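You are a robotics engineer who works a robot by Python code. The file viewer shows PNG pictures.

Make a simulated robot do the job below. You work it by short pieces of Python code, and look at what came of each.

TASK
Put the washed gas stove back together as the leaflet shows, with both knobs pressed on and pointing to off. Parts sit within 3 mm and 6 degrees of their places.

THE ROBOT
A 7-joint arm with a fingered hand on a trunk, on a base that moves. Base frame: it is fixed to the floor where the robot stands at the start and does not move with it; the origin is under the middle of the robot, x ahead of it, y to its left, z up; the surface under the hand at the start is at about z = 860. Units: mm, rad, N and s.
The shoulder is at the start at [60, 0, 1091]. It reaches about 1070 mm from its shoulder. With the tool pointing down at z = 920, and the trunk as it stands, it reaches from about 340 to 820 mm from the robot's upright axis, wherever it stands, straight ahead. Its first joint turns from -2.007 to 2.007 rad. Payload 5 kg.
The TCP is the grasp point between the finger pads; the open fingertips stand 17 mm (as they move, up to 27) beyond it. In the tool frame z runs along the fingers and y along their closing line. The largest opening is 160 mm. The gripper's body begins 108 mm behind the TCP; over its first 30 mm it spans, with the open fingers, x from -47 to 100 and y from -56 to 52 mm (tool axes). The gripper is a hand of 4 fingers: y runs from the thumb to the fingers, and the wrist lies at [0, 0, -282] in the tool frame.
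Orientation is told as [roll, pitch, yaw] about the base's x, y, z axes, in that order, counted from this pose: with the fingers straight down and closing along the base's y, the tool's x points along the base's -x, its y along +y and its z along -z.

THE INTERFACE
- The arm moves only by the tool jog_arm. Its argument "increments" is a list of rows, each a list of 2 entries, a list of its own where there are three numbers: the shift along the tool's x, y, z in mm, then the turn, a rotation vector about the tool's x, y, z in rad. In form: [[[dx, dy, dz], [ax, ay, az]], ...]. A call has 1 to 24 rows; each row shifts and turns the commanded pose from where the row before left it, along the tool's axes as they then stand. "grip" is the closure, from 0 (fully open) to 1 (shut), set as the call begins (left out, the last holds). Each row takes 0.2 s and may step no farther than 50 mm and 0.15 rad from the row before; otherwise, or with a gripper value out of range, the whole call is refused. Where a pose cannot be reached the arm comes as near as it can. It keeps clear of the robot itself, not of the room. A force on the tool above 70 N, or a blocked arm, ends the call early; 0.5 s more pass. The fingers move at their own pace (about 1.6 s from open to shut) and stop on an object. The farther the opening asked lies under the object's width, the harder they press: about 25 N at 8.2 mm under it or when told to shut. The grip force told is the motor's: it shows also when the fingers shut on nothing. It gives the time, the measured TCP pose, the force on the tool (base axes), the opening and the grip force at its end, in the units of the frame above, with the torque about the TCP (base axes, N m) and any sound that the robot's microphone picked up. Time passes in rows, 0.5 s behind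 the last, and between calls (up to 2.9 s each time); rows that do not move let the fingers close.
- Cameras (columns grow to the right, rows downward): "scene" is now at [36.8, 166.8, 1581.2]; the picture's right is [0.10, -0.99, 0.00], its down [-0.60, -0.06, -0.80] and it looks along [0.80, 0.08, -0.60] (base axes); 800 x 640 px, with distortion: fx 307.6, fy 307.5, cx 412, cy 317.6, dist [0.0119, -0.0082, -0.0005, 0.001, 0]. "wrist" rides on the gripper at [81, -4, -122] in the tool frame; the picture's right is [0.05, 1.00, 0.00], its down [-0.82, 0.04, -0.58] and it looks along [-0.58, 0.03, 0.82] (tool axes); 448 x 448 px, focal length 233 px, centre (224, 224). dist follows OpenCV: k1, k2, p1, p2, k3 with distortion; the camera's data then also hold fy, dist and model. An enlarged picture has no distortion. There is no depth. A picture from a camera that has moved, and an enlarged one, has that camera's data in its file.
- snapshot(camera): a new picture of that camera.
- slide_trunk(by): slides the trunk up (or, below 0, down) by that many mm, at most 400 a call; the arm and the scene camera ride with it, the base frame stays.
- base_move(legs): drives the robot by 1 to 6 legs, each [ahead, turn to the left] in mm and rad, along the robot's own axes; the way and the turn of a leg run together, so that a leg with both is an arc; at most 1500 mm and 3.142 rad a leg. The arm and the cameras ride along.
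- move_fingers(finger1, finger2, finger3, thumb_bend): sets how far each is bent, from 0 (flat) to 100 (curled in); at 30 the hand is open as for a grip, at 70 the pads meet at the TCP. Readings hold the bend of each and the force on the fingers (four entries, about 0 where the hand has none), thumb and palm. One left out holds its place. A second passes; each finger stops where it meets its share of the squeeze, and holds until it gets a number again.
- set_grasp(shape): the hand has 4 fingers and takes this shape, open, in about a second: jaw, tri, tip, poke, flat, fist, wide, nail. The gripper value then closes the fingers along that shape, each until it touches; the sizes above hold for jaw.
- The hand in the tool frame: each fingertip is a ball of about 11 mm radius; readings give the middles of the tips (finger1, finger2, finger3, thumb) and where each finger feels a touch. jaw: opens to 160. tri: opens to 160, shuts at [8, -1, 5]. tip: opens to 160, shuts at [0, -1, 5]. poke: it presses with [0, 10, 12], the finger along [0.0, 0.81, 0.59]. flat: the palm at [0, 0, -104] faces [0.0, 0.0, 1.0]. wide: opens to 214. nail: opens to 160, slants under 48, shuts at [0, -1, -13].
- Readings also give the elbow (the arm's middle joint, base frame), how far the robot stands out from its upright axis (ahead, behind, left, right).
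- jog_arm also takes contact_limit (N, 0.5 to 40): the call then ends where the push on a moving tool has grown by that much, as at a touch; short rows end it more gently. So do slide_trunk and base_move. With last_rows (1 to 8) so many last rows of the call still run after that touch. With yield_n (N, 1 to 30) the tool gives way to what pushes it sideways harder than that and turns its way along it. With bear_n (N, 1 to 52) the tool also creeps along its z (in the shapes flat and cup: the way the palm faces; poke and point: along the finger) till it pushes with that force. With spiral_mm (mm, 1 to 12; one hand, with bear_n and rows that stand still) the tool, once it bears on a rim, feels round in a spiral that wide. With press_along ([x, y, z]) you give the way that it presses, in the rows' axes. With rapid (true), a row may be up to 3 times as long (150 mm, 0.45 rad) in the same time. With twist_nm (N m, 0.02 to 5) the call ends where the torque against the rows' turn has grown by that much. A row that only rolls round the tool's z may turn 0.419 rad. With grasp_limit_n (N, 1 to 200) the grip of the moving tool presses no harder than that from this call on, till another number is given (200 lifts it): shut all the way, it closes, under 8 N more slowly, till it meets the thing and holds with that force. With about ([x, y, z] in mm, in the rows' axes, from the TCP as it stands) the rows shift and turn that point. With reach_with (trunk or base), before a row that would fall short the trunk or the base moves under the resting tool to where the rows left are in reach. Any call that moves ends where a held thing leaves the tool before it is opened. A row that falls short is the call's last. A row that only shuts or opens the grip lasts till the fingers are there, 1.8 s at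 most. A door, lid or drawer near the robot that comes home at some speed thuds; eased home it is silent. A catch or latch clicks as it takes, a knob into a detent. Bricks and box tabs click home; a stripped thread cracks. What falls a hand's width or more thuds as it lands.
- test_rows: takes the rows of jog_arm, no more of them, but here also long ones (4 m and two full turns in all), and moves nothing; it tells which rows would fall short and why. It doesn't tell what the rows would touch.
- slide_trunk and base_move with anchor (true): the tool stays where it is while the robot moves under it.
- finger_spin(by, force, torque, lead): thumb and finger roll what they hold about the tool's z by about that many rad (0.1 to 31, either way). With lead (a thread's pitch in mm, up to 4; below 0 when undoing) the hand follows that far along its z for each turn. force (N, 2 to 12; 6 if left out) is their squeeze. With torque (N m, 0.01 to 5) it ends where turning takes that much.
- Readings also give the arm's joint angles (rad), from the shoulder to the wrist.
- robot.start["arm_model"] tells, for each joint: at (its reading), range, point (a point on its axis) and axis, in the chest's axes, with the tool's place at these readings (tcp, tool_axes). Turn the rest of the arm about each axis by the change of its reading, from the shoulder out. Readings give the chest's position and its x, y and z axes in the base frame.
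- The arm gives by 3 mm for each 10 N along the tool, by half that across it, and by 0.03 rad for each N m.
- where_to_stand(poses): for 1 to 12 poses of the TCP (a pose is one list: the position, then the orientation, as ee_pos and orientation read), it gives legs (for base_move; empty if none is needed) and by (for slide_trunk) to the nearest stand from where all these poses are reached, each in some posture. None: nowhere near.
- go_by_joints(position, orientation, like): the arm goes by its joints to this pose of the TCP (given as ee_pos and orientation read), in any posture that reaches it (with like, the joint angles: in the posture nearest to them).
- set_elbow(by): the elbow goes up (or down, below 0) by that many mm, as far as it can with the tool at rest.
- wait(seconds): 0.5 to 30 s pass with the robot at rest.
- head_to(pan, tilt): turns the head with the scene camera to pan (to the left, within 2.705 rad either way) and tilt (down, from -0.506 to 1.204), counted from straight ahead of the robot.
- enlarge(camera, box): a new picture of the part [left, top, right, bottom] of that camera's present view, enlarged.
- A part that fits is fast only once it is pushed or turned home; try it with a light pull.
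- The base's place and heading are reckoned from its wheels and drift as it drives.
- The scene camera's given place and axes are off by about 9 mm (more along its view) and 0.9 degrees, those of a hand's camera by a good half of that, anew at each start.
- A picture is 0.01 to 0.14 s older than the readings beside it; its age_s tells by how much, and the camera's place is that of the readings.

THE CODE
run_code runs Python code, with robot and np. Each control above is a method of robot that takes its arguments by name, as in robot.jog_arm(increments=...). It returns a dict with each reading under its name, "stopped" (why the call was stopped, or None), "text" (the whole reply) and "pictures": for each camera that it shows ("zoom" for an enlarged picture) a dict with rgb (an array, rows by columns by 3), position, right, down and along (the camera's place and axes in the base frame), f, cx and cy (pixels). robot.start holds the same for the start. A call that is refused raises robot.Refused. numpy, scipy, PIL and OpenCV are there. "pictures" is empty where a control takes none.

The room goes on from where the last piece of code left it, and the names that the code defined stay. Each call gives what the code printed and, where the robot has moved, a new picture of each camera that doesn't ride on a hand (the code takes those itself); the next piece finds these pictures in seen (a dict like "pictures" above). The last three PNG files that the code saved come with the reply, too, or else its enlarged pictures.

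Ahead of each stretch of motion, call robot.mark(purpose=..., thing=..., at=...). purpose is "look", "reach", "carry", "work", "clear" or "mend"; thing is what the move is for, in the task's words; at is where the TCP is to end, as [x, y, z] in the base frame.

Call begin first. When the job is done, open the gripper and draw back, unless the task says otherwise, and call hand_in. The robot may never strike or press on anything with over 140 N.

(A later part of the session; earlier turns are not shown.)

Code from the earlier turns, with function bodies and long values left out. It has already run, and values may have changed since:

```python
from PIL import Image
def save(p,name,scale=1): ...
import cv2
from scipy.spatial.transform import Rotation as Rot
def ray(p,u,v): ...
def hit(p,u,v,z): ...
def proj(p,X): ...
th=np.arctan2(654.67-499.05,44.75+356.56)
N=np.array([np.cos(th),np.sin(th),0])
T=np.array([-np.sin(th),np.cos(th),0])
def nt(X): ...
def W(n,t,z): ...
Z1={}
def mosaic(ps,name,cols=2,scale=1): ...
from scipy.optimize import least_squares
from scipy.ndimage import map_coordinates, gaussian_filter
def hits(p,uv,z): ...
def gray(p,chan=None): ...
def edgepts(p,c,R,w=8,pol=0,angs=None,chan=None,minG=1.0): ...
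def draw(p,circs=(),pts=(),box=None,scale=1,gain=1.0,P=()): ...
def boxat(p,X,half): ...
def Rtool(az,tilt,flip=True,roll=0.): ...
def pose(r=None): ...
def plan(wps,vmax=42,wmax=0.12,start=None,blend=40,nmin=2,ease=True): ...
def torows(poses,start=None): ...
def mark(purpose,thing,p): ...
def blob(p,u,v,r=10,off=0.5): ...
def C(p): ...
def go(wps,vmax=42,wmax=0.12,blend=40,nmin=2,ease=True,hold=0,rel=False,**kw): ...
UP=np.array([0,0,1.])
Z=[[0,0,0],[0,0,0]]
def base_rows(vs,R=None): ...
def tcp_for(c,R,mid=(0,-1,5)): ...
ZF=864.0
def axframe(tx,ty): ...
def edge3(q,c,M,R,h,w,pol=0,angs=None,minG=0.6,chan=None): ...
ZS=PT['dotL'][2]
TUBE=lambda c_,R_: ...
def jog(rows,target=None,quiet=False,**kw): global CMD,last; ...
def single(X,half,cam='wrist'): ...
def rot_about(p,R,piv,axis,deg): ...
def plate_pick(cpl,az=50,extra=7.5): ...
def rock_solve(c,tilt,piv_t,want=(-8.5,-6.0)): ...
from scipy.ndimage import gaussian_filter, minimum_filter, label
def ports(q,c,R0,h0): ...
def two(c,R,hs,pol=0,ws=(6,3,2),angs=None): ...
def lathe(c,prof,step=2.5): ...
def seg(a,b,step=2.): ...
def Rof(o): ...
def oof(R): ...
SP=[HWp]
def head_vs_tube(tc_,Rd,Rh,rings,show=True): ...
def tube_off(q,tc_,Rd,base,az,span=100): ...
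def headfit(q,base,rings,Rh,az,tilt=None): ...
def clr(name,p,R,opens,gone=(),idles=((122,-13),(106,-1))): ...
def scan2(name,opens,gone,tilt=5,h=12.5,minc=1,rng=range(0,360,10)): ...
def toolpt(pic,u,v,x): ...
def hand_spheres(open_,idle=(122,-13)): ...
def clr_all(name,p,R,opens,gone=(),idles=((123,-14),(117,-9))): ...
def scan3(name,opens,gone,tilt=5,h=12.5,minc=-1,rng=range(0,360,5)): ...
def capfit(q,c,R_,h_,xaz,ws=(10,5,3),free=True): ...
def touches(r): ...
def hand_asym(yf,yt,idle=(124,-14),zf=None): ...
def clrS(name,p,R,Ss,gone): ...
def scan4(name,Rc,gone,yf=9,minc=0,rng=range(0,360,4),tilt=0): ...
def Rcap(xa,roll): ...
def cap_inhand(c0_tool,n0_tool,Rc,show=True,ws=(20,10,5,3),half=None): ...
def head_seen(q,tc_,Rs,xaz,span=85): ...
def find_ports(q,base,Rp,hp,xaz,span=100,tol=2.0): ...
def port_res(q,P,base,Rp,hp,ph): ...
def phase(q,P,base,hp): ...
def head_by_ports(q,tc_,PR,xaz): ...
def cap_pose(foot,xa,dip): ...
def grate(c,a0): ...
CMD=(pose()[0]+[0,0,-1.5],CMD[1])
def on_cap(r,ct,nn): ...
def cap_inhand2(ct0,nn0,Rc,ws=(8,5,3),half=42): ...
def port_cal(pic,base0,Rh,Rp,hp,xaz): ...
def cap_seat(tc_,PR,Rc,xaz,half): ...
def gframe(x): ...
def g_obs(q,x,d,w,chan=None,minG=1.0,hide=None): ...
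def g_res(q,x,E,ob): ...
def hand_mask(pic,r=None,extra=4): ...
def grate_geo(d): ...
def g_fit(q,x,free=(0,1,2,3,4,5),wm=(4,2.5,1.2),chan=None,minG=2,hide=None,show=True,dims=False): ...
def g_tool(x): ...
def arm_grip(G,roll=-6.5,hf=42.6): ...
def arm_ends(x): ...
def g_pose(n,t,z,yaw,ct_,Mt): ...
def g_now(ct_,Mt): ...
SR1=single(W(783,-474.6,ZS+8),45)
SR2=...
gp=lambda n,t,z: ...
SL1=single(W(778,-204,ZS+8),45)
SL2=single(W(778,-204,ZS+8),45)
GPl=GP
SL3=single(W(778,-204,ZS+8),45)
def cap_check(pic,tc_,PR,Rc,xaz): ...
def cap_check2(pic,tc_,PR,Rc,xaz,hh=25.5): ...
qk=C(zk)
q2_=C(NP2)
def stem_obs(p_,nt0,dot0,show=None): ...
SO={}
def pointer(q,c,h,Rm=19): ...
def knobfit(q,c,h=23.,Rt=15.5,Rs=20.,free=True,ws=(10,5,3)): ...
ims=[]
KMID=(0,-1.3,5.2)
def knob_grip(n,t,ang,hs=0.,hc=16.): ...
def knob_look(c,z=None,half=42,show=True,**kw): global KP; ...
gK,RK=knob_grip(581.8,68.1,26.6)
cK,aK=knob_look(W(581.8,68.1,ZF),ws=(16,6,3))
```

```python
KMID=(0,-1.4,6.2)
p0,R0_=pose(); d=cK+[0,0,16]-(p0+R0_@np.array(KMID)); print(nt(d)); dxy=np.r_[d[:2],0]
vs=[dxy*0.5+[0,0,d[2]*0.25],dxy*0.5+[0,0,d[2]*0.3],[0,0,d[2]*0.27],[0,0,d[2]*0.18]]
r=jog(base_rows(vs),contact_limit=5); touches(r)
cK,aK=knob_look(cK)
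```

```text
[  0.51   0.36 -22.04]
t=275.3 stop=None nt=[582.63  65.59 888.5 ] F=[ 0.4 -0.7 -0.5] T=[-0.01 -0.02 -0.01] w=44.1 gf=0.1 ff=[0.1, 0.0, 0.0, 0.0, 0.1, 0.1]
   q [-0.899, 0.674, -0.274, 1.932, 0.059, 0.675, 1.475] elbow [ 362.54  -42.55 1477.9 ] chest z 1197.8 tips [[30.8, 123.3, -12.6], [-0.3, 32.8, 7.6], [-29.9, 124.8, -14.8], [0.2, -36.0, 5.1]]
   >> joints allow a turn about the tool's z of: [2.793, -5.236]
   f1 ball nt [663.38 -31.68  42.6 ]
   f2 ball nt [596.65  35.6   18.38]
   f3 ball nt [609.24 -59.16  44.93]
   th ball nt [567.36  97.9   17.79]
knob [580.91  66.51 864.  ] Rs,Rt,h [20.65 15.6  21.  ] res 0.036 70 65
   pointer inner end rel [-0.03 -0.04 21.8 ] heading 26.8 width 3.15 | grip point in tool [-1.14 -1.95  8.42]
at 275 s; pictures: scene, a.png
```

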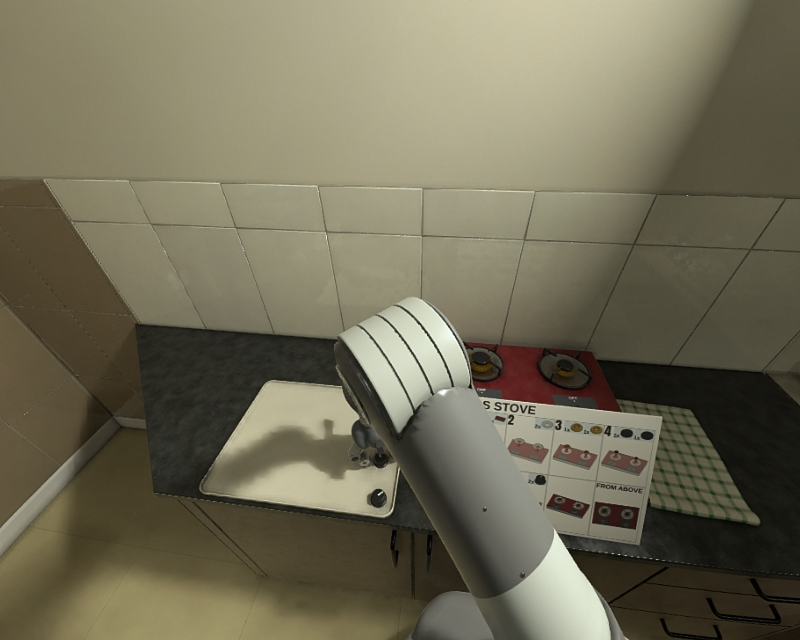

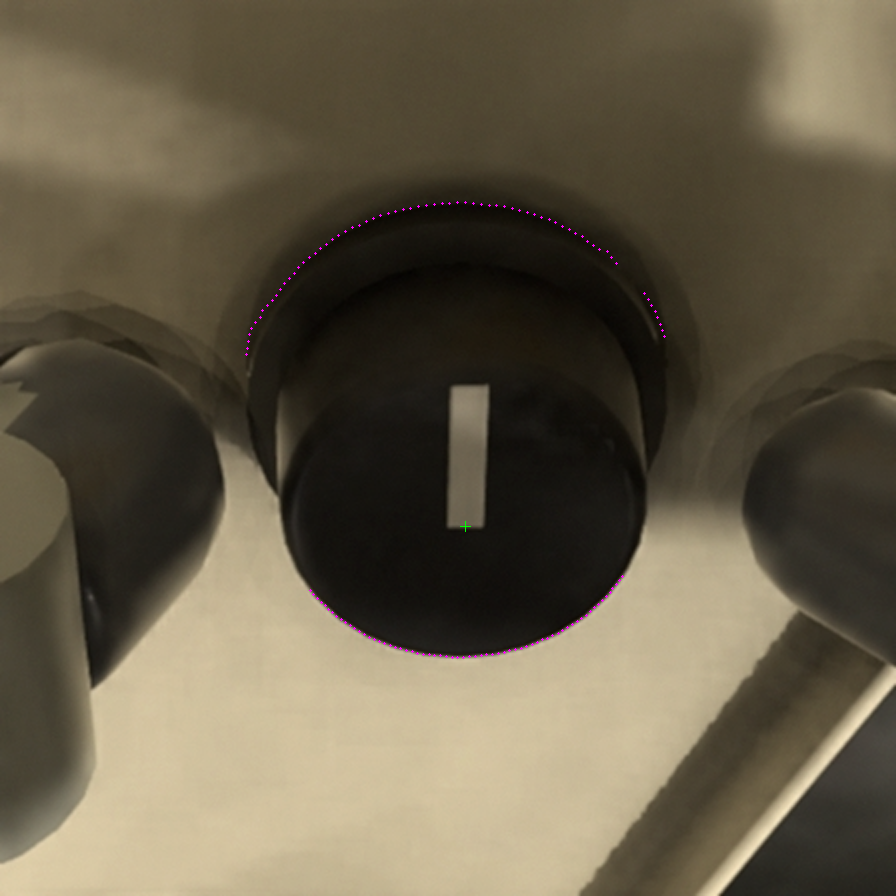

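```python
r=jog([[[-0.5,-0.3,1.0],[0,0,0]],Z,Z,Z,Z],grip=1-19/160,grasp_limit_n=26); touches(r)
if r['finger forces'][1]<18:
    r=jog([Z,Z]); touches(r)
cK,aK=knob_look(cK)
```

```text
t=276.7 stop=None nt=[580.51  67.05 885.5 ] F=[ 0.  -0.5  0.4] T=[ 0.01  0.04 -0.05] w=29.2 gf=25.0 ff=[0.1, 20.9, 0.0, 0.0, 21.1, 0.0]
   q [-0.902, 0.675, -0.274, 1.932, 0.061, 0.672, 1.477] elbow [ 361.68  -40.61 1478.  ] chest z 1197.8 tips [[30.9, 106.9, -1.1], [-0.5, 23.0, 5.3], [-30.3, 107.2, -1.3], [0.3, -26.0, 4.0]]
   >> mean force: [-0.21, 0.11, 0.1]
   >> touch: [-, [1.8, 16.0, 6.3], -, [1.3, -16.7, 5.8]]
   >> joints allow a turn about the tool's z of: [2.793, -5.236]
   f1 ball nt [654.42 -15.94  27.24]
   f2 ball nt [590.06  45.89  17.22] touch h 15.9 d [ 2.3 -7.   1. ]
   f3 ball nt [599.32 -42.59  27.57]
   th ball nt [569.65  90.46  16.36] touch h 15.0 d [1.  9.3 1.8]
knob [582.05  67.07 864.  ] Rs,Rt,h [19.95 16.04 21.  ] res 0.053 72 65
   pointer inner end rel [-0.71 -0.25 21.8 ] heading 27.9 width 3.1 | grip point in tool [1.4  0.4  5.52]
at 277 s; pictures: scene, a.png
```

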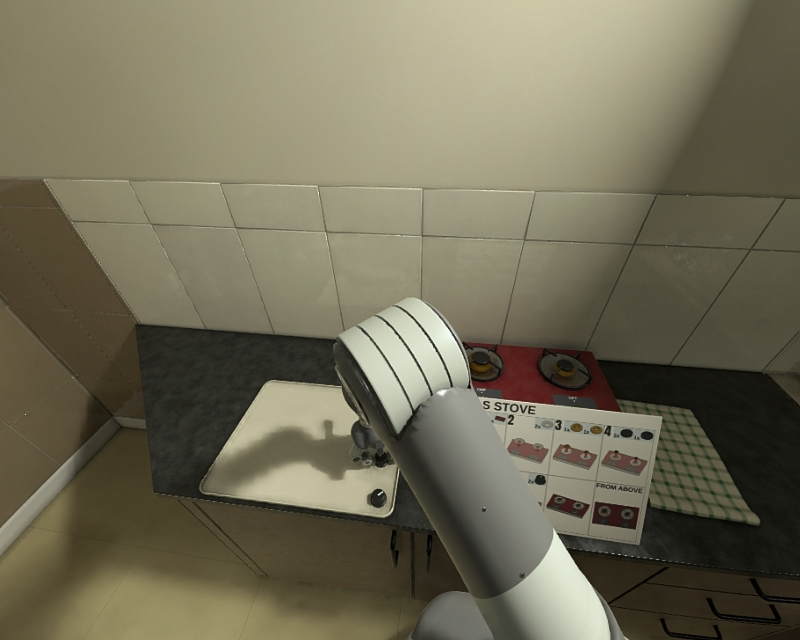

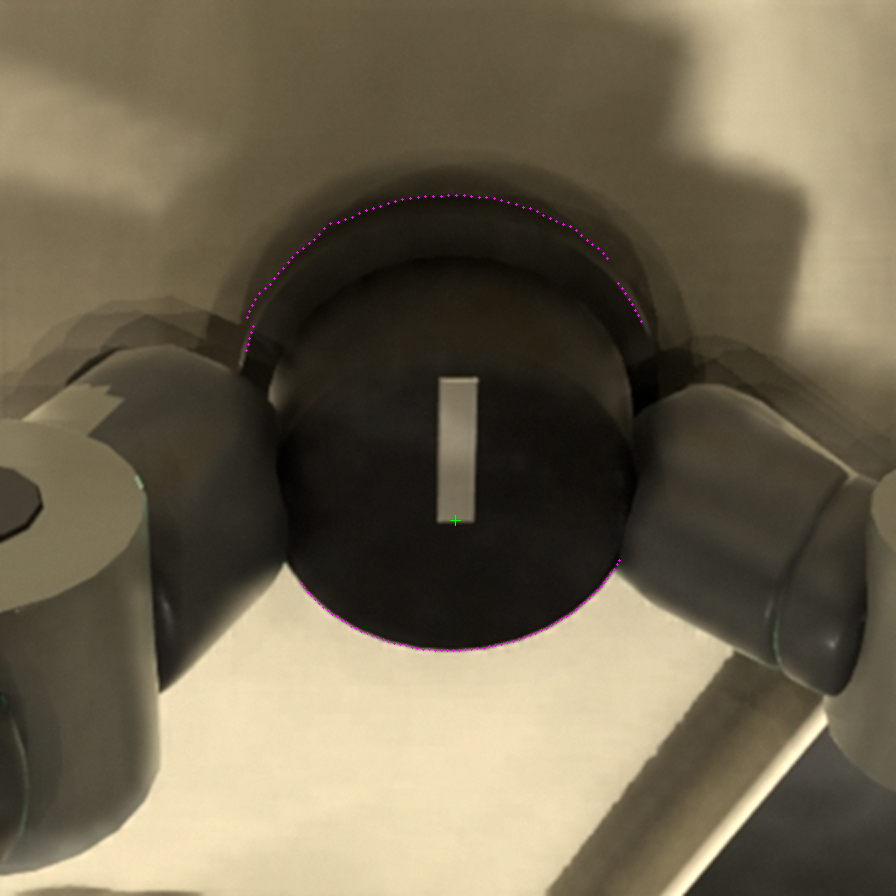

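```python
stemR=np.array([782.5,-475.0]); stemL=np.array([777.4,-204.5])
mark('carry','first knob onto the right stem',W(*stemR,ZS+22))
p0,R0_=pose(); kt=R0_.T@(cK-p0); kM=R0_.T@Rot.from_rotvec([0,0,th+np.radians(aK)]).as_matrix()
r=jog(base_rows([[0,0,4],[0,0,10],[0,0,16],[0,0,15]])); touches(r)
p1,R1_=pose(); c=p1+R1_@kt
KP=single(c+[0,0,10],32); q=C(KP)
Image.fromarray(draw(q,circs=[(c,20),(c+[0,0,21],15.6)],scale=2.4,gain=2.2)).save('a.png')
```

```text
t=278.0 stop=None nt=[582.42  65.35 931.2 ] F=[ 0.8 -0.2 -1.1] T=[-0.01 -0.01 -0.02] w=29.2 gf=25.1 ff=[0.0, 20.9, 0.0, 0.0, 21.1, 0.0]
   q [-0.925, 0.586, -0.307, 1.936, 0.005, 0.771, 1.466] elbow [ 340.23  -59.97 1500.2 ] chest z 1197.8 tips [[30.2, 94.6, 4.7], [-0.5, 23.0, 5.3], [-29.6, 95.0, 4.6], [0.3, -26.0, 4.0]]
   >> touch: [-, [3.0, 15.9, 5.8], -, [0.8, -16.9, 5.7]]
   >> joints allow a turn about the tool's z of: [2.967, -5.236]
   f1 ball nt [650.5  -7.1  66.7]
   f2 ball nt [591.98  44.19  62.92] touch h 62.1 d [ 3.5 -7.1  0.5]
   f3 ball nt [596.71 -33.23  66.75]
   th ball nt [571.58  88.76  62.06] touch h 60.8 d [0.5 9.1 1.7]
at 278 s; pictures: scene, a.png
```

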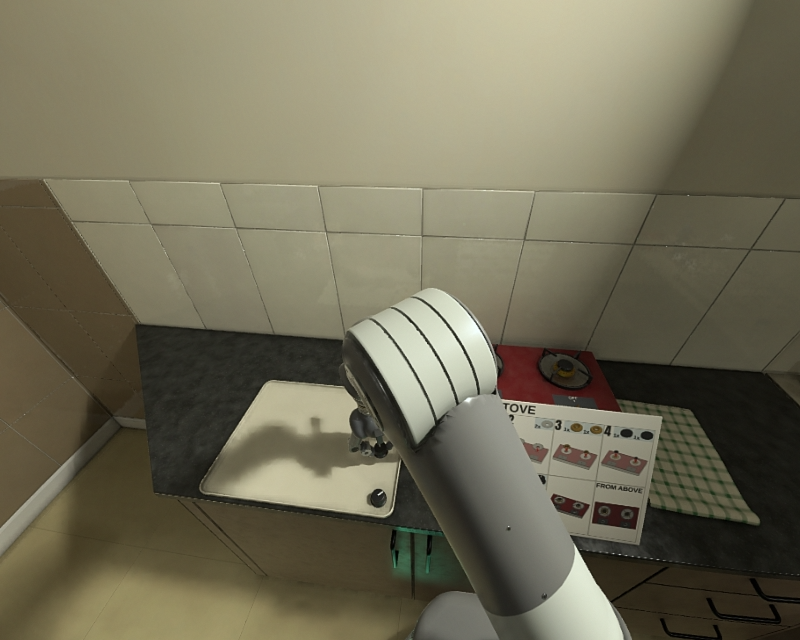

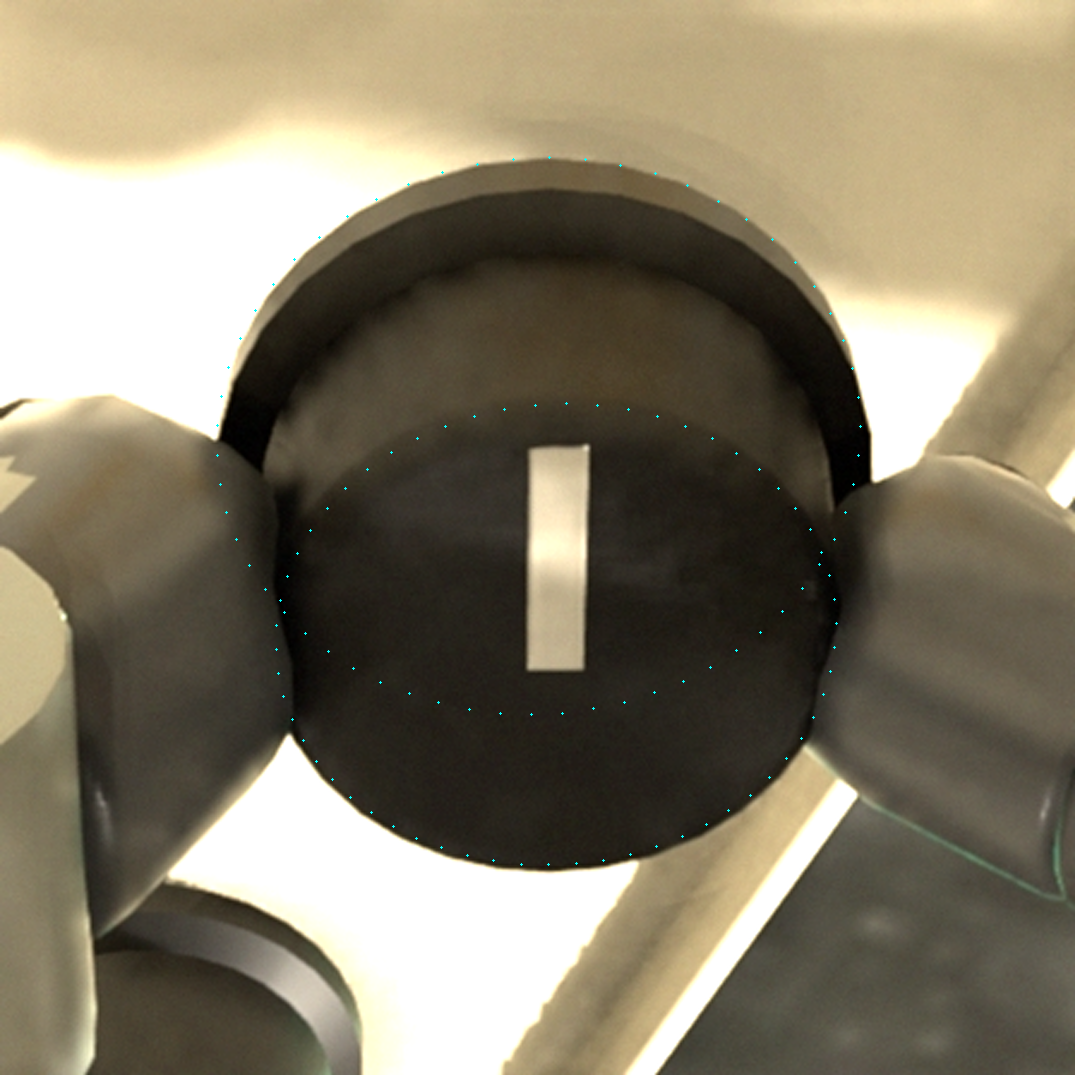

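```python
def bar_edges(q,c,M,w=5):
    """edge points of the white bar (frame M: x along pointer); returns list of (kind,P)"""
    g=gray(q); out=[]; s=np.arange(-w,w+.01,0.25)
    for kind,pts,nrm in (('l',[(a,1.5) for a in np.arange(2,12.5,.5)],(0,1)),('r',[(a,-1.5) for a in np.arange(2,12.5,.5)],(0,-1)),('i',[(0,b) for b in np.arange(-.9,.95,.3)],(-1,0)),('o',[(14.4,b) for b in np.arange(-.9,.95,.3)],(1,0))):
        P=[]
        for a,b in pts:
            X=c+M@np.array([a,b,22.]); u=proj(q,X)[0]; n_=proj(q,X+M@np.array([nrm[0],nrm[1],0])*.5)[0]-u; n_/=np.linalg.norm(n_); pp=u+s[:,None]*n_
            gr=-np.gradient(gaussian_filter(map_coordinates(g,[pp[:,1]-.5,pp[:,0]-.5],order=1),2),.25); k=np.argmax(gr)
            if 1<k<len(s)-2 and gr[k]>3: P.append(pp[k])
        out.append((kind,np.array(P).reshape(-1,2)))
    return out
def plane_xy(q,P,c,M,h):
    o=np.array(q['position']); D=np.array([ray(q,*u) for u in P]).reshape(-1,3); t_=((c+h*M[:,2]-o)@M[:,2])/(D@M[:,2]); return ((o+D*t_[:,None]-c)@M)[:,:2]
KD=dict(Rs=19.95,Rt=15.6,ht=21.,H=22.,bi=0.,bo=14.4,bw=1.5)
def kframe(v): return W(*v[:3]),axframe(v[4],v[5])@Rot.from_rotvec([0,0,th+np.radians(v[3])]).as_matrix()
def kvec(c,M):
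    t0=np.cross(UP,M[:,2])[:2]; A=axframe(*t0).T@M; return np.r_[nt(c),np.degrees(np.arctan2(A[1,0],A[0,0])-th),t0]
def k_fit(q,v,free=(0,1,2,3,4,5),ws=(8,4,2.5),show=True,minG=0.8,far=True,span=72):
    v=np.array(v,float); free=list(free); sc=np.array([1,1,1,2,.04,.04])
    for w in ws:
        c,M=kframe(v); d=M.T@(q['position']-c); a0=np.degrees(np.arctan2(d[1],d[0]))
        Pn=edge3(q,c,M,KD['Rs'],0,w,1,angs=np.arange(a0-span,a0+span+1,1.5),minG=minG); Pf=edge3(q,c,M,KD['Rt'],KD['ht'],w,1,angs=np.arange(a0+128,a0+233,1.5),minG=minG) if far else np.zeros((0,2))
        B=dict(bar_edges(q,c,M,w))
        def f(u):
            y=v.copy(); y[free]=u; c,M=kframe(y); r_=[np.linalg.norm(plane_xy(q,Pn,c,M,0),axis=1)-KD['Rs'],np.linalg.norm(plane_xy(q,Pf,c,M,KD['ht']),axis=1)-KD['Rt']]
            r_+=[plane_xy(q,B['l'],c,M,KD['H'])[:,1]-KD['bw'],plane_xy(q,B['r'],c,M,KD['H'])[:,1]+KD['bw'],plane_xy(q,B['i'],c,M,KD['H'])[:,0]-KD['bi'],plane_xy(q,B['o'],c,M,KD['H'])[:,0]-KD['bo']]
            f.parts=r_; return np.concatenate(r_)
        s_=least_squares(f,v[free],loss='cauchy',f_scale=0.1,x_scale=sc[free]); v[free]=s_.x
    f(s_.x); c,M=kframe(v); p_,R_=q.get('ee',pose())
    print('knob foot',v[:3].round(2),'pointer',v[3].round(1),'axis',nt(M[:,2]*100).round(1)[:2]/100,'tilt',np.degrees(np.hypot(*v[4:])).round(1),'| in tool',(R_.T@(c-p_)).round(2),'res',[round(float(np.median(a)),2) if len(a) else None for a in f.parts],np.median(np.abs(s_.fun)).round(3))
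    if show: Image.fromarray(draw(q,P=[Pn,Pf]+[b for b in B.values()],scale=1000/q['rgb'].shape[1],gain=2.0)).save('a.png')
    return v
v0=kvec(c,R1_@kM); print(v0)
v=k_fit(q,v0,free=(0,1,3)); v=k_fit(q,v,free=(0,1,2,3)); v=k_fit(q,v)
```

```text
[584.02  65.39 909.7   27.88   0.    -0.  ]
knob foot [584.04  65.27 909.7 ] pointer 29.3 axis [-0. -0.] tilt 0.2 | in tool [ 1.4  -0.18 21.51] res [0.04, 0.3, 0.13, -0.03, -0.32, None] 0.092
knob foot [584.51  65.62 910.97] pointer 29.2 axis [-0. -0.] tilt 0.2 | in tool [ 1.98 -0.24 20.24] res [0.0, -0.0, 0.13, 0.0, -0.28, -0.28] 0.042
knob foot [584.69  65.56 910.9 ] pointer 27.7 axis [-0.03  0.  ] tilt 1.7 | in tool [ 2.12 -0.12 20.31] res [-0.0, -0.0, 0.03, -0.03, -0.04, -0.01] 0.038
at 278 s; pictures: a.png
```

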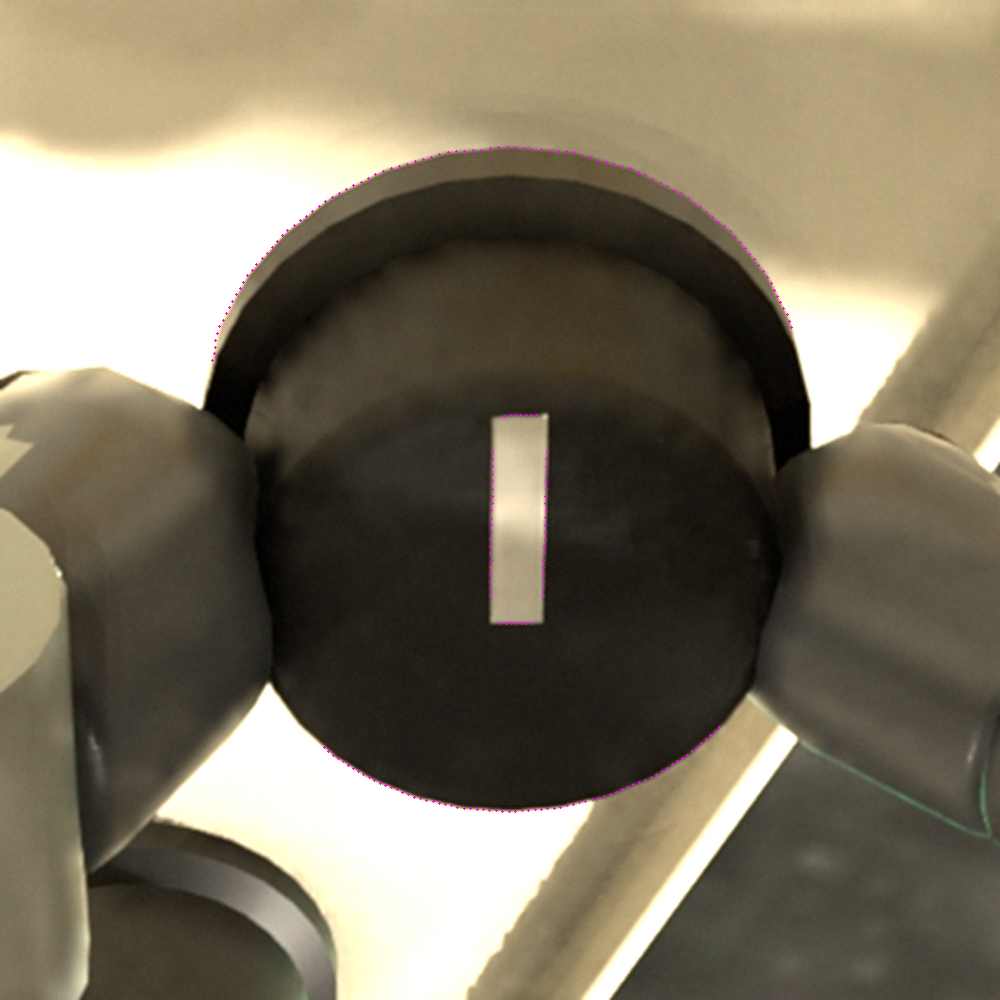

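```python
vh=v.copy(); qh=q
for q_,v_ in ((q2_,[581.2,68,ZF,26.6,0,0]),(qk,[582.4,68.1,ZF,26.6,0,0]),(qk,[486.9,52.7,ZF,-47.3,0,0])):
    print('cam dir',nt(q_['position'])-v_[:3]); a=k_fit(q_,v_,free=(0,1,3),show=False); a=k_fit(q_,a,free=(0,1,2,3),show=False); a=k_fit(q_,a,show=False)
Image.fromarray(draw(qh,box=[100,30,350,250],scale=4,gain=2.5)).save('a.png')
```

```text
cam dir [-56.43 149.87 180.86]
knob foot [581.19  67.89 864.  ] pointer 24.7 axis [0. 0.] tilt 0.0 | in tool [-71.   -33.77  62.24] res [-0.0, -0.0, 0.08, -0.17, -0.12, -0.3] 0.062
knob foot [581.23  67.81 863.91] pointer 24.7 axis [0. 0.] tilt 0.0 | in tool [-71.09 -33.78  62.33] res [-0.0, 0.0, 0.08, -0.17, -0.12, -0.3] 0.006
knob foot [581.36  68.08 864.07] pointer 26.3 axis [-0.02 -0.01] tilt 1.3 | in tool [-70.92 -33.53  62.17] res [0.0, -0.0, 0.08, -0.08, 0.18, -0.06] 0.073
cam dir [-417.95 -148.83  819.91]
knob foot [582.33  68.12 864.  ] pointer 26.3 axis [0. 0.] tilt 0.0 | in tool [ 1.04 -5.5  67.02] res [0.06, 0.1, -0.0, -0.0, 0.02, -0.26] 0.07
knob foot [580.95  67.65 866.68] pointer 26.2 axis [0. 0.] tilt 0.0 | in tool [-0.4  -5.54 64.33] res [0.0, -0.0, 0.0, 0.0, -0.0, -0.37] 0.001
knob foot [580.87  67.66 866.85] pointer 26.7 axis [ 0.   -0.01] tilt 0.3 | in tool [-0.47 -5.59 64.17] res [0.0, 0.0, 0.0, -0.0, -0.0, -0.36] 0.005
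cam dir [-322.45 -133.43  819.91]
knob foot [486.98  52.72 864.  ] pointer -47.3 axis [0. 0.] tilt 0.0 | in tool [-91.64 -32.67  65.74] res [0.08, 0.09, 0.08, -0.08, -0.0, -0.3] 0.079
knob foot [485.68  52.2  867.27] pointer -47.6 axis [0. 0.] tilt 0.0 | in tool [-93.03 -32.62  62.46] res [-0.0, -0.0, 0.09, -0.06, 0.01, -0.36] 0.011
knob foot [485.34  52.12 868.23] pointer -47.0 axis [-0.   -0.01] tilt 0.4 | in tool [-93.37 -32.65  61.5 ] res [-0.0, 0.0, 0.07, -0.08, -0.0, -0.37] 0.013
at 278 s; pictures: a.png
```

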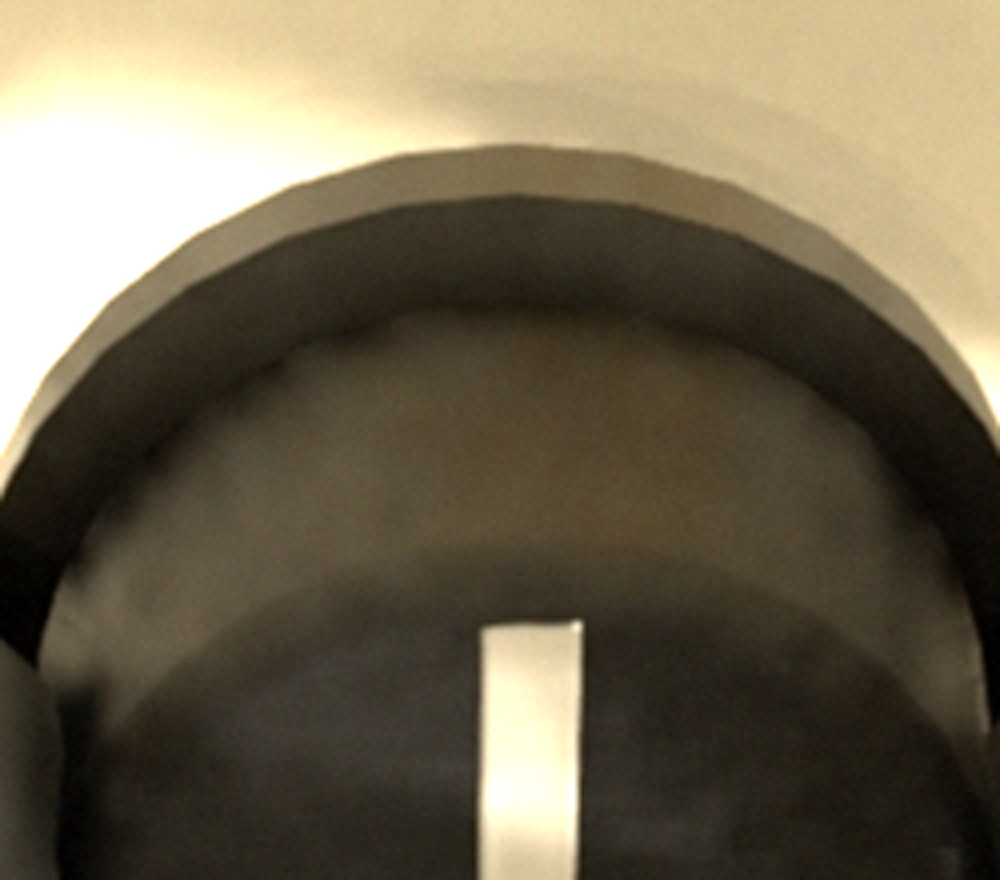

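```python
KD['bo']=14.05
v=k_fit(qh,vh,show=False); v[4:]*=0.5; v=k_fit(qh,v,free=(0,1,2,3),show=False); v[3]=27.9
def k_tool(v):
    p_,R_=pose(); c,M=kframe(v); return R_.T@(c-p_),R_.T@M
def k_pose(n,t,z,yaw=1.15):
    c,M=kframe([n,t,z,yaw,0,0]); R_=M@kM.T; return c-R_@kt,R_
def k_now():
    p_,R_=pose(); return kvec(p_+R_@kt,R_@kM)
kt,kM=k_tool(v); print(kt,kM)
def dot_look(st,half=48):
    global KP
    p_,R_=pose(); KP=single(0.5*(p_+R_@kt)+0.5*W(st[0]+20,st[1],ZS),half); q=C(KP); D=W(st[0]+25,st[1]+0.5,ZS); d=proj(q,D)[0]; s=q['f']/np.linalg.norm(D-q['position'])
    g=gaussian_filter(gray(q),0.7*s); r=int(4.5*s); sub=g[int(d[1])-r:int(d[1])+r,int(d[0])-r:int(d[0])+r]; v_,u_=np.unravel_index(sub.argmax(),sub.shape)
    dot=blob(q,int(d[0])-r+u_,int(d[1])-r+v_,r=int(4*s)); D=nt(hit(q,*dot,ZS)); return q,dot,D[:2]-[25,0.5]
mark('carry','first knob onto the right stem',k_pose(*stemR,ZS+1)[0])
wps=[(k_pose(720,-10,985,18)),k_pose(790,-130,990,6),k_pose(785,-420,985),k_pose(*stemR,ZS+45),k_pose(*stemR,ZS+24)]
ps=plan(wps,vmax=42,start=CMD,blend=40); print(len(ps)); print([tuple(nt(p_).round(0)) for p_,_ in ps])
print(robot.test_rows(increments=torows(ps,CMD))['text'])
save(KP,'a.png')
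```

```text
knob foot [584.6   65.51 910.97] pointer 27.6 axis [-0.01  0.01] tilt 1.1 | in tool [ 2.01 -0.11 20.24] res [-0.0, -0.0, 0.03, -0.03, -0.26, 0.01] 0.032
knob foot [584.55  65.57 910.98] pointer 28.4 axis [-0.01  0.01] tilt 0.6 | in tool [ 1.99 -0.18 20.23] res [-0.01, 0.01, 0.09, -0.03, -0.29, 0.05] 0.032
[ 1.99 -0.18 20.23] [[ 1.   -0.04 -0.  ]
 [-0.04 -1.    0.04]
 [-0.   -0.03 -1.  ]]
19
[(np.float64(593.0), np.float64(60.0), np.float64(937.0)), (np.float64(615.0), np.float64(48.0), np.float64(949.0)), (np.float64(646.0), np.float64(30.0), np.float64(966.0)), (np.float64(677.0), np.float64(13.0), np.float64(983.0)), (np.float64(707.0), np.float64(-7.0), np.float64(998.0)), (np.float64(732.0), np.float64(-34.0), np.float64(1006.0)), (np.float64(752.0), np.float64(-68.0), np.float64(1008.0)), (np.float64(772.0), np.float64(-102.0), np.float64(1009.0)), (np.float64(785.0), np.float64(-139.0), np.float64(1010.0)), (np.float64(787.0), np.float64(-177.0), np.float64(1009.0)), (np.float64(787.0), np.float64(-217.0), np.float64(1009.0)), (np.float64(786.0), np.float64(-257.0), np.float64(1008.0)), (np.float64(785.0), np.float64(-296.0), np.float64(1007.0)), (np.float64(785.0), np.float64(-336.0), np.float64(1007.0)), (np.float64(784.0), np.float64(-376.0), np.float64(1006.0)), (np.float64(783.0), np.float64(-415.0), np.float64(1004.0)), (np.float64(781.0), np.float64(-454.0), np.float64(998.0)), (np.float64(781.0), np.float64(-474.0), np.float64(987.0)), (np.float64(781.0), np.float64(-474.0), np.float64(973.0))]
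every row is in reach
fingertips at the last pose, as now bent (base frame): [[959.0, -240.0, 971.0], [906.0, -183.0, 967.0], [903.0, -260.0, 970.0], [890.0, -137.0, 967.0]]
at 278 s; pictures: scene, a.png
```

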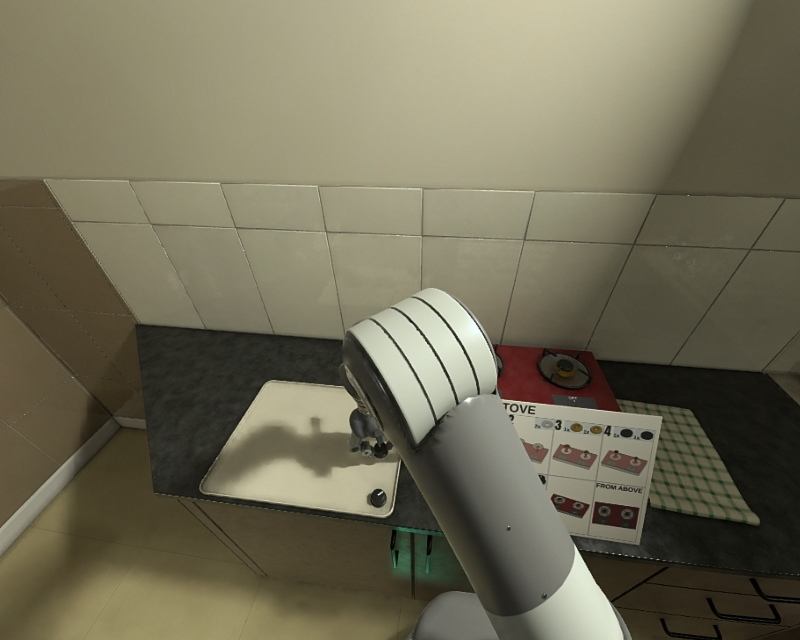

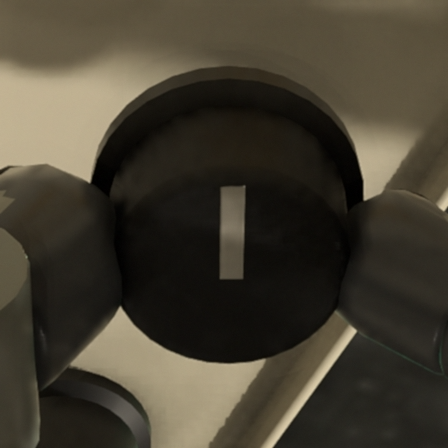

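```python
r=go(wps,vmax=42,blend=40,hold=1); touches(r); print(k_now())
q,dot,st=dot_look(stemR); print('stem by dot',st)
v=k_fit(q,k_now(),free=(0,1,2,3),show=False,minG=0.3)
Image.fromarray(draw(q,P=[dot[None]],pts=[W(*st,ZS),W(*st,ZS+13.6)],scale=2.2,gain=1.6)).save('a.png')
```

```text
t=282.3 stop=None nt=[ 778.37 -475.7   970.1 ] F=[0.  1.2 0.1] T=[ 0.   -0.03  0.  ] w=28.8 gf=25.4 ff=[0.0, 20.9, 0.1, 0.1, 21.0, 0.0] err=[-2.21 -1.27 -2.85] rot=[ 0.24  0.04 -0.12]
   q [0.082, 0.78, -0.452, 1.494, 0.051, 1.101, 0.714] elbow [ 489.55 -285.08 1447.  ] chest z 1197.8 tips [[30.2, 94.6, 4.7], [-0.5, 23.0, 5.3], [-29.6, 95.0, 4.6], [-0.1, -25.3, 2.8]]
   >> touch: [-, [2.1, 16.3, 5.8], -, [1.5, -16.5, 5.2]]
   >> joints allow a turn about the tool's z of: [3.665, -4.363]
   f1 ball nt [ 806.35 -571.08  104.27]
   f2 ball nt [ 777.32 -498.83  101.52] touch h 100.8 d [ 2.6 -6.7  0.5]
   f3 ball nt [ 746.55 -570.08  104.51]
   th ball nt [ 778.85 -450.5   102.52] touch h 100.4 d [1.6 8.8 2.4]
[ 780.31 -476.19  949.87    1.03    0.      0.  ]
stem by dot [ 782.1  -474.52]
knob foot [ 780.37 -476.24  949.02] pointer 1.2 axis [-0. -0.] tilt 0.2 | in tool [ 2.06 -0.15 21.08] res [-0.05, 0.0, 0.09, -0.05, -0.4, -0.01] 0.063
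at 282 s; pictures: scene, a.png
```

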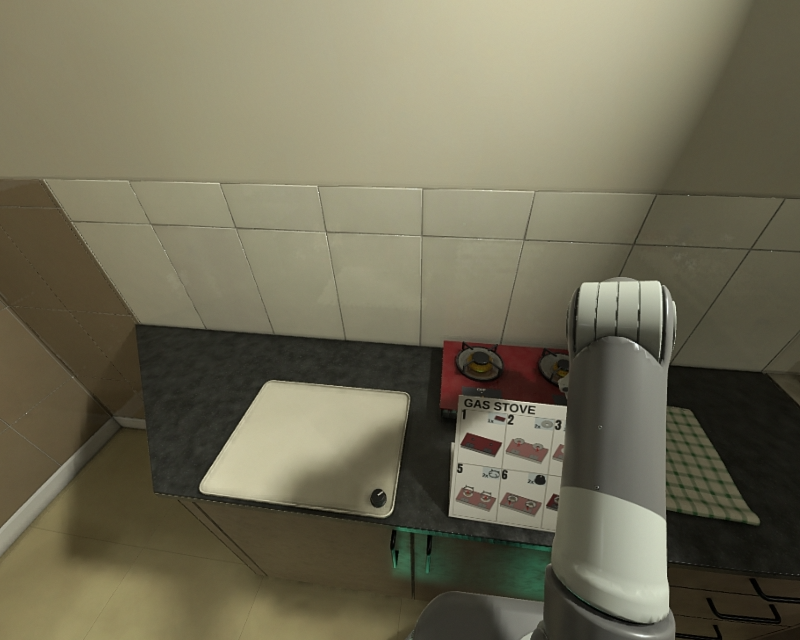

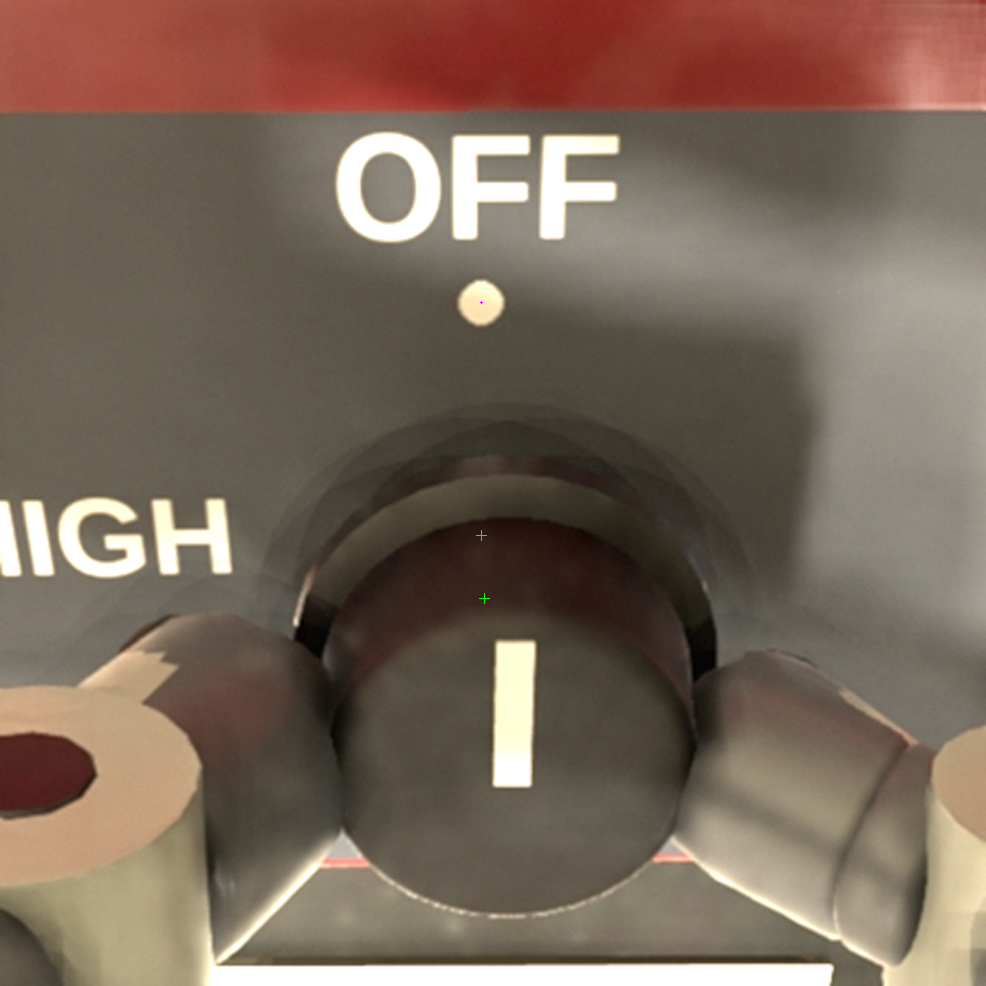

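```python
kn=k_now(); d=(st[0]-kn[0])*N+(st[1]-kn[1])*T; dz=(ZS+16.5)-kn[2]; print(nt(d),dz)
r=jog(base_rows([d*0.6+[0,0,dz*0.4],d*0.4+[0,0,dz*0.6]]),contact_limit=3); kn=k_now(); print(kn)
q,dot,st=dot_look(stemR); print('stem by dot',st,'offset',st-kn[:2])
Image.fromarray(draw(q,P=[dot[None]],circs=[(W(*kn[:3]),19.95),(W(*kn[:3])+[0,0,21],15.6)],pts=[W(*st,ZS),W(*st,ZS+13.6)],scale=2.2,gain=1.6)).save('a.png')
```

```text
[1.79 1.67 0.  ] -4.650828825235408
t=283.1 stop=None nt=[ 780.8  -472.46  965.2 ] F=[ 0.1 -0.1 -0.2] T=[0.01 0.02 0.03] w=28.8 gf=25.1 ff=[0.0, 20.9, 0.1, 0.0, 20.9, 0.1]
   q [0.079, 0.789, -0.449, 1.491, 0.056, 1.094, 0.719] elbow [ 490.44 -281.67 1445.3 ] chest z 1197.8 tips [[30.2, 94.6, 4.7], [-0.5, 23.0, 5.3], [-29.6, 95.0, 4.6], [-0.1, -25.3, 2.8]]
   >> touch: [-, [1.6, 15.5, 6.4], -, [2.3, -17.0, 5.2]]
   >> joints allow a turn about the tool's z of: [3.665, -4.363]
[ 782.75 -472.95  944.97    1.03    0.      0.  ]
stem by dot [ 782.25 -473.74] offset [-0.5  -0.79]
at 283 s; pictures: scene, a.png
```

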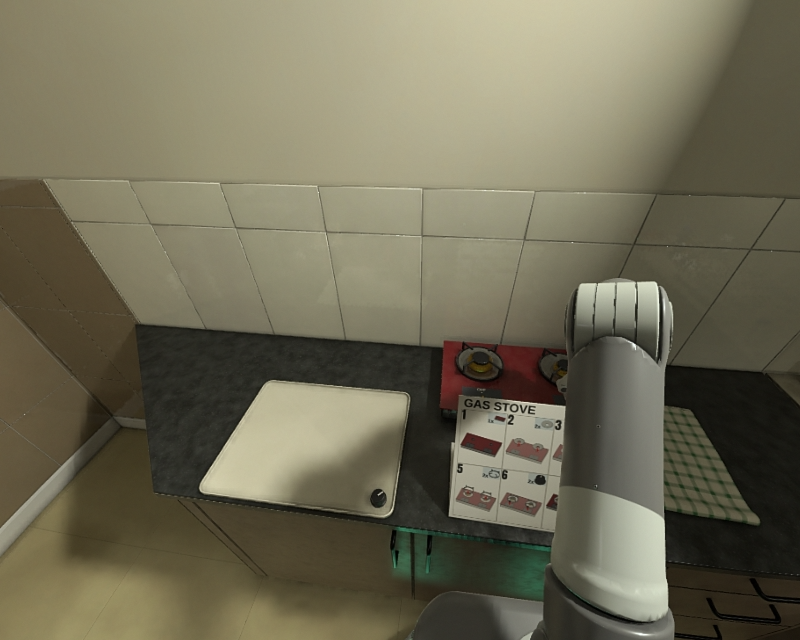

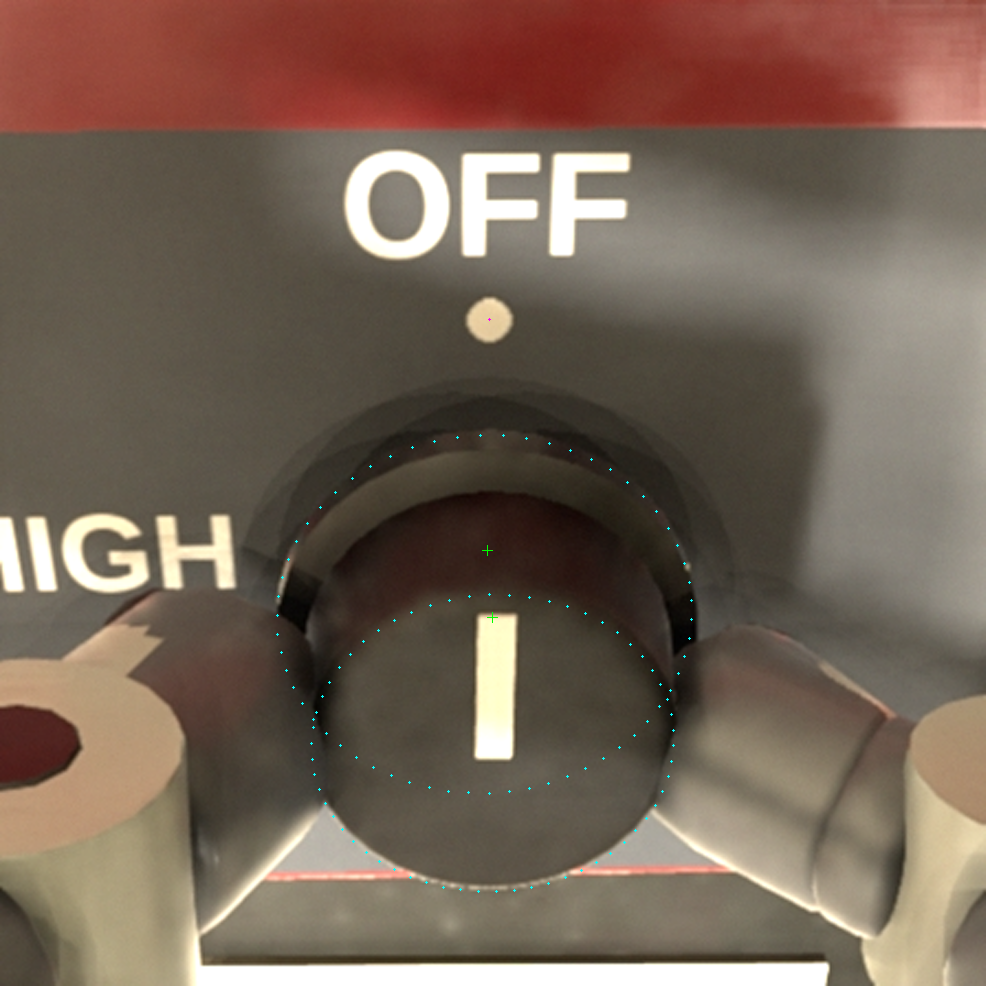

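```python
mark('work','press the knob onto the right stem',k_pose(*st,ZS+1)[0])
d=-0.35*N-0.6*T
vs=[d+[0,0,-1.0]]+[[0,0,-1.0]]*16
r=jog(base_rows(vs),contact_limit=5); kn=k_now(); print(kn, 'foot above panel',kn[2]-ZS)
q,dot,st=dot_look(stemR); print('stem by dot',st,'offset',st-kn[:2])
v=k_fit(q,kn,free=(0,1,2,3),show=False,minG=0.3)
Image.fromarray(draw(q,P=[dot[None]],circs=[(W(*kn[:3]),19.95),(W(*kn[:3])+[0,0,21],15.6)],scale=2.2,gain=1.6)).save('a.png')
```

```text
t=285.3 stop=stopped in row 8: the force on the tool changed by as much as was asked; the commanded pose now lies on the row's line, as far along as the tool got nt=[ 781.6  -473.73  963.  ] F=[ 0.  -0.3  0.9] T=[-0.03  0.01 -0.02] w=28.8 gf=24.6 ff=[0.0, 21.0, 0.0, 0.1, 21.2, 0.1]
   q [0.08, 0.794, -0.447, 1.491, 0.059, 1.089, 0.721] elbow [ 491.8  -281.77 1444.7 ] chest z 1197.8 tips [[30.2, 94.6, 4.7], [-0.5, 23.0, 5.3], [-29.6, 95.0, 4.6], [-0.1, -25.3, 2.8]]
   >> touch: [-, [2.7, 15.5, 5.7], -, [3.5, -16.7, 5.9]]
   >> joints allow a turn about the tool's z of: [3.665, -4.363]
   >> stopped in row 8: the force on the tool changed by as much as was asked; the commanded pose now lies on the row's line, as far along as the tool got
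[ 783.54 -474.23  942.77    1.03    0.      0.  ] foot above panel 14.050828825235385
stem by dot [ 782.19 -474.69] offset [-1.35 -0.47]
knob foot [ 783.57 -474.33  942.07] pointer 1.4 axis [-0. -0.] tilt 0.2 | in tool [ 2.03 -0.09 20.93] res [-0.11, -0.0, 0.09, -0.05, -0.33, 0.02] 0.05
at 285 s; pictures: scene, a.png
```

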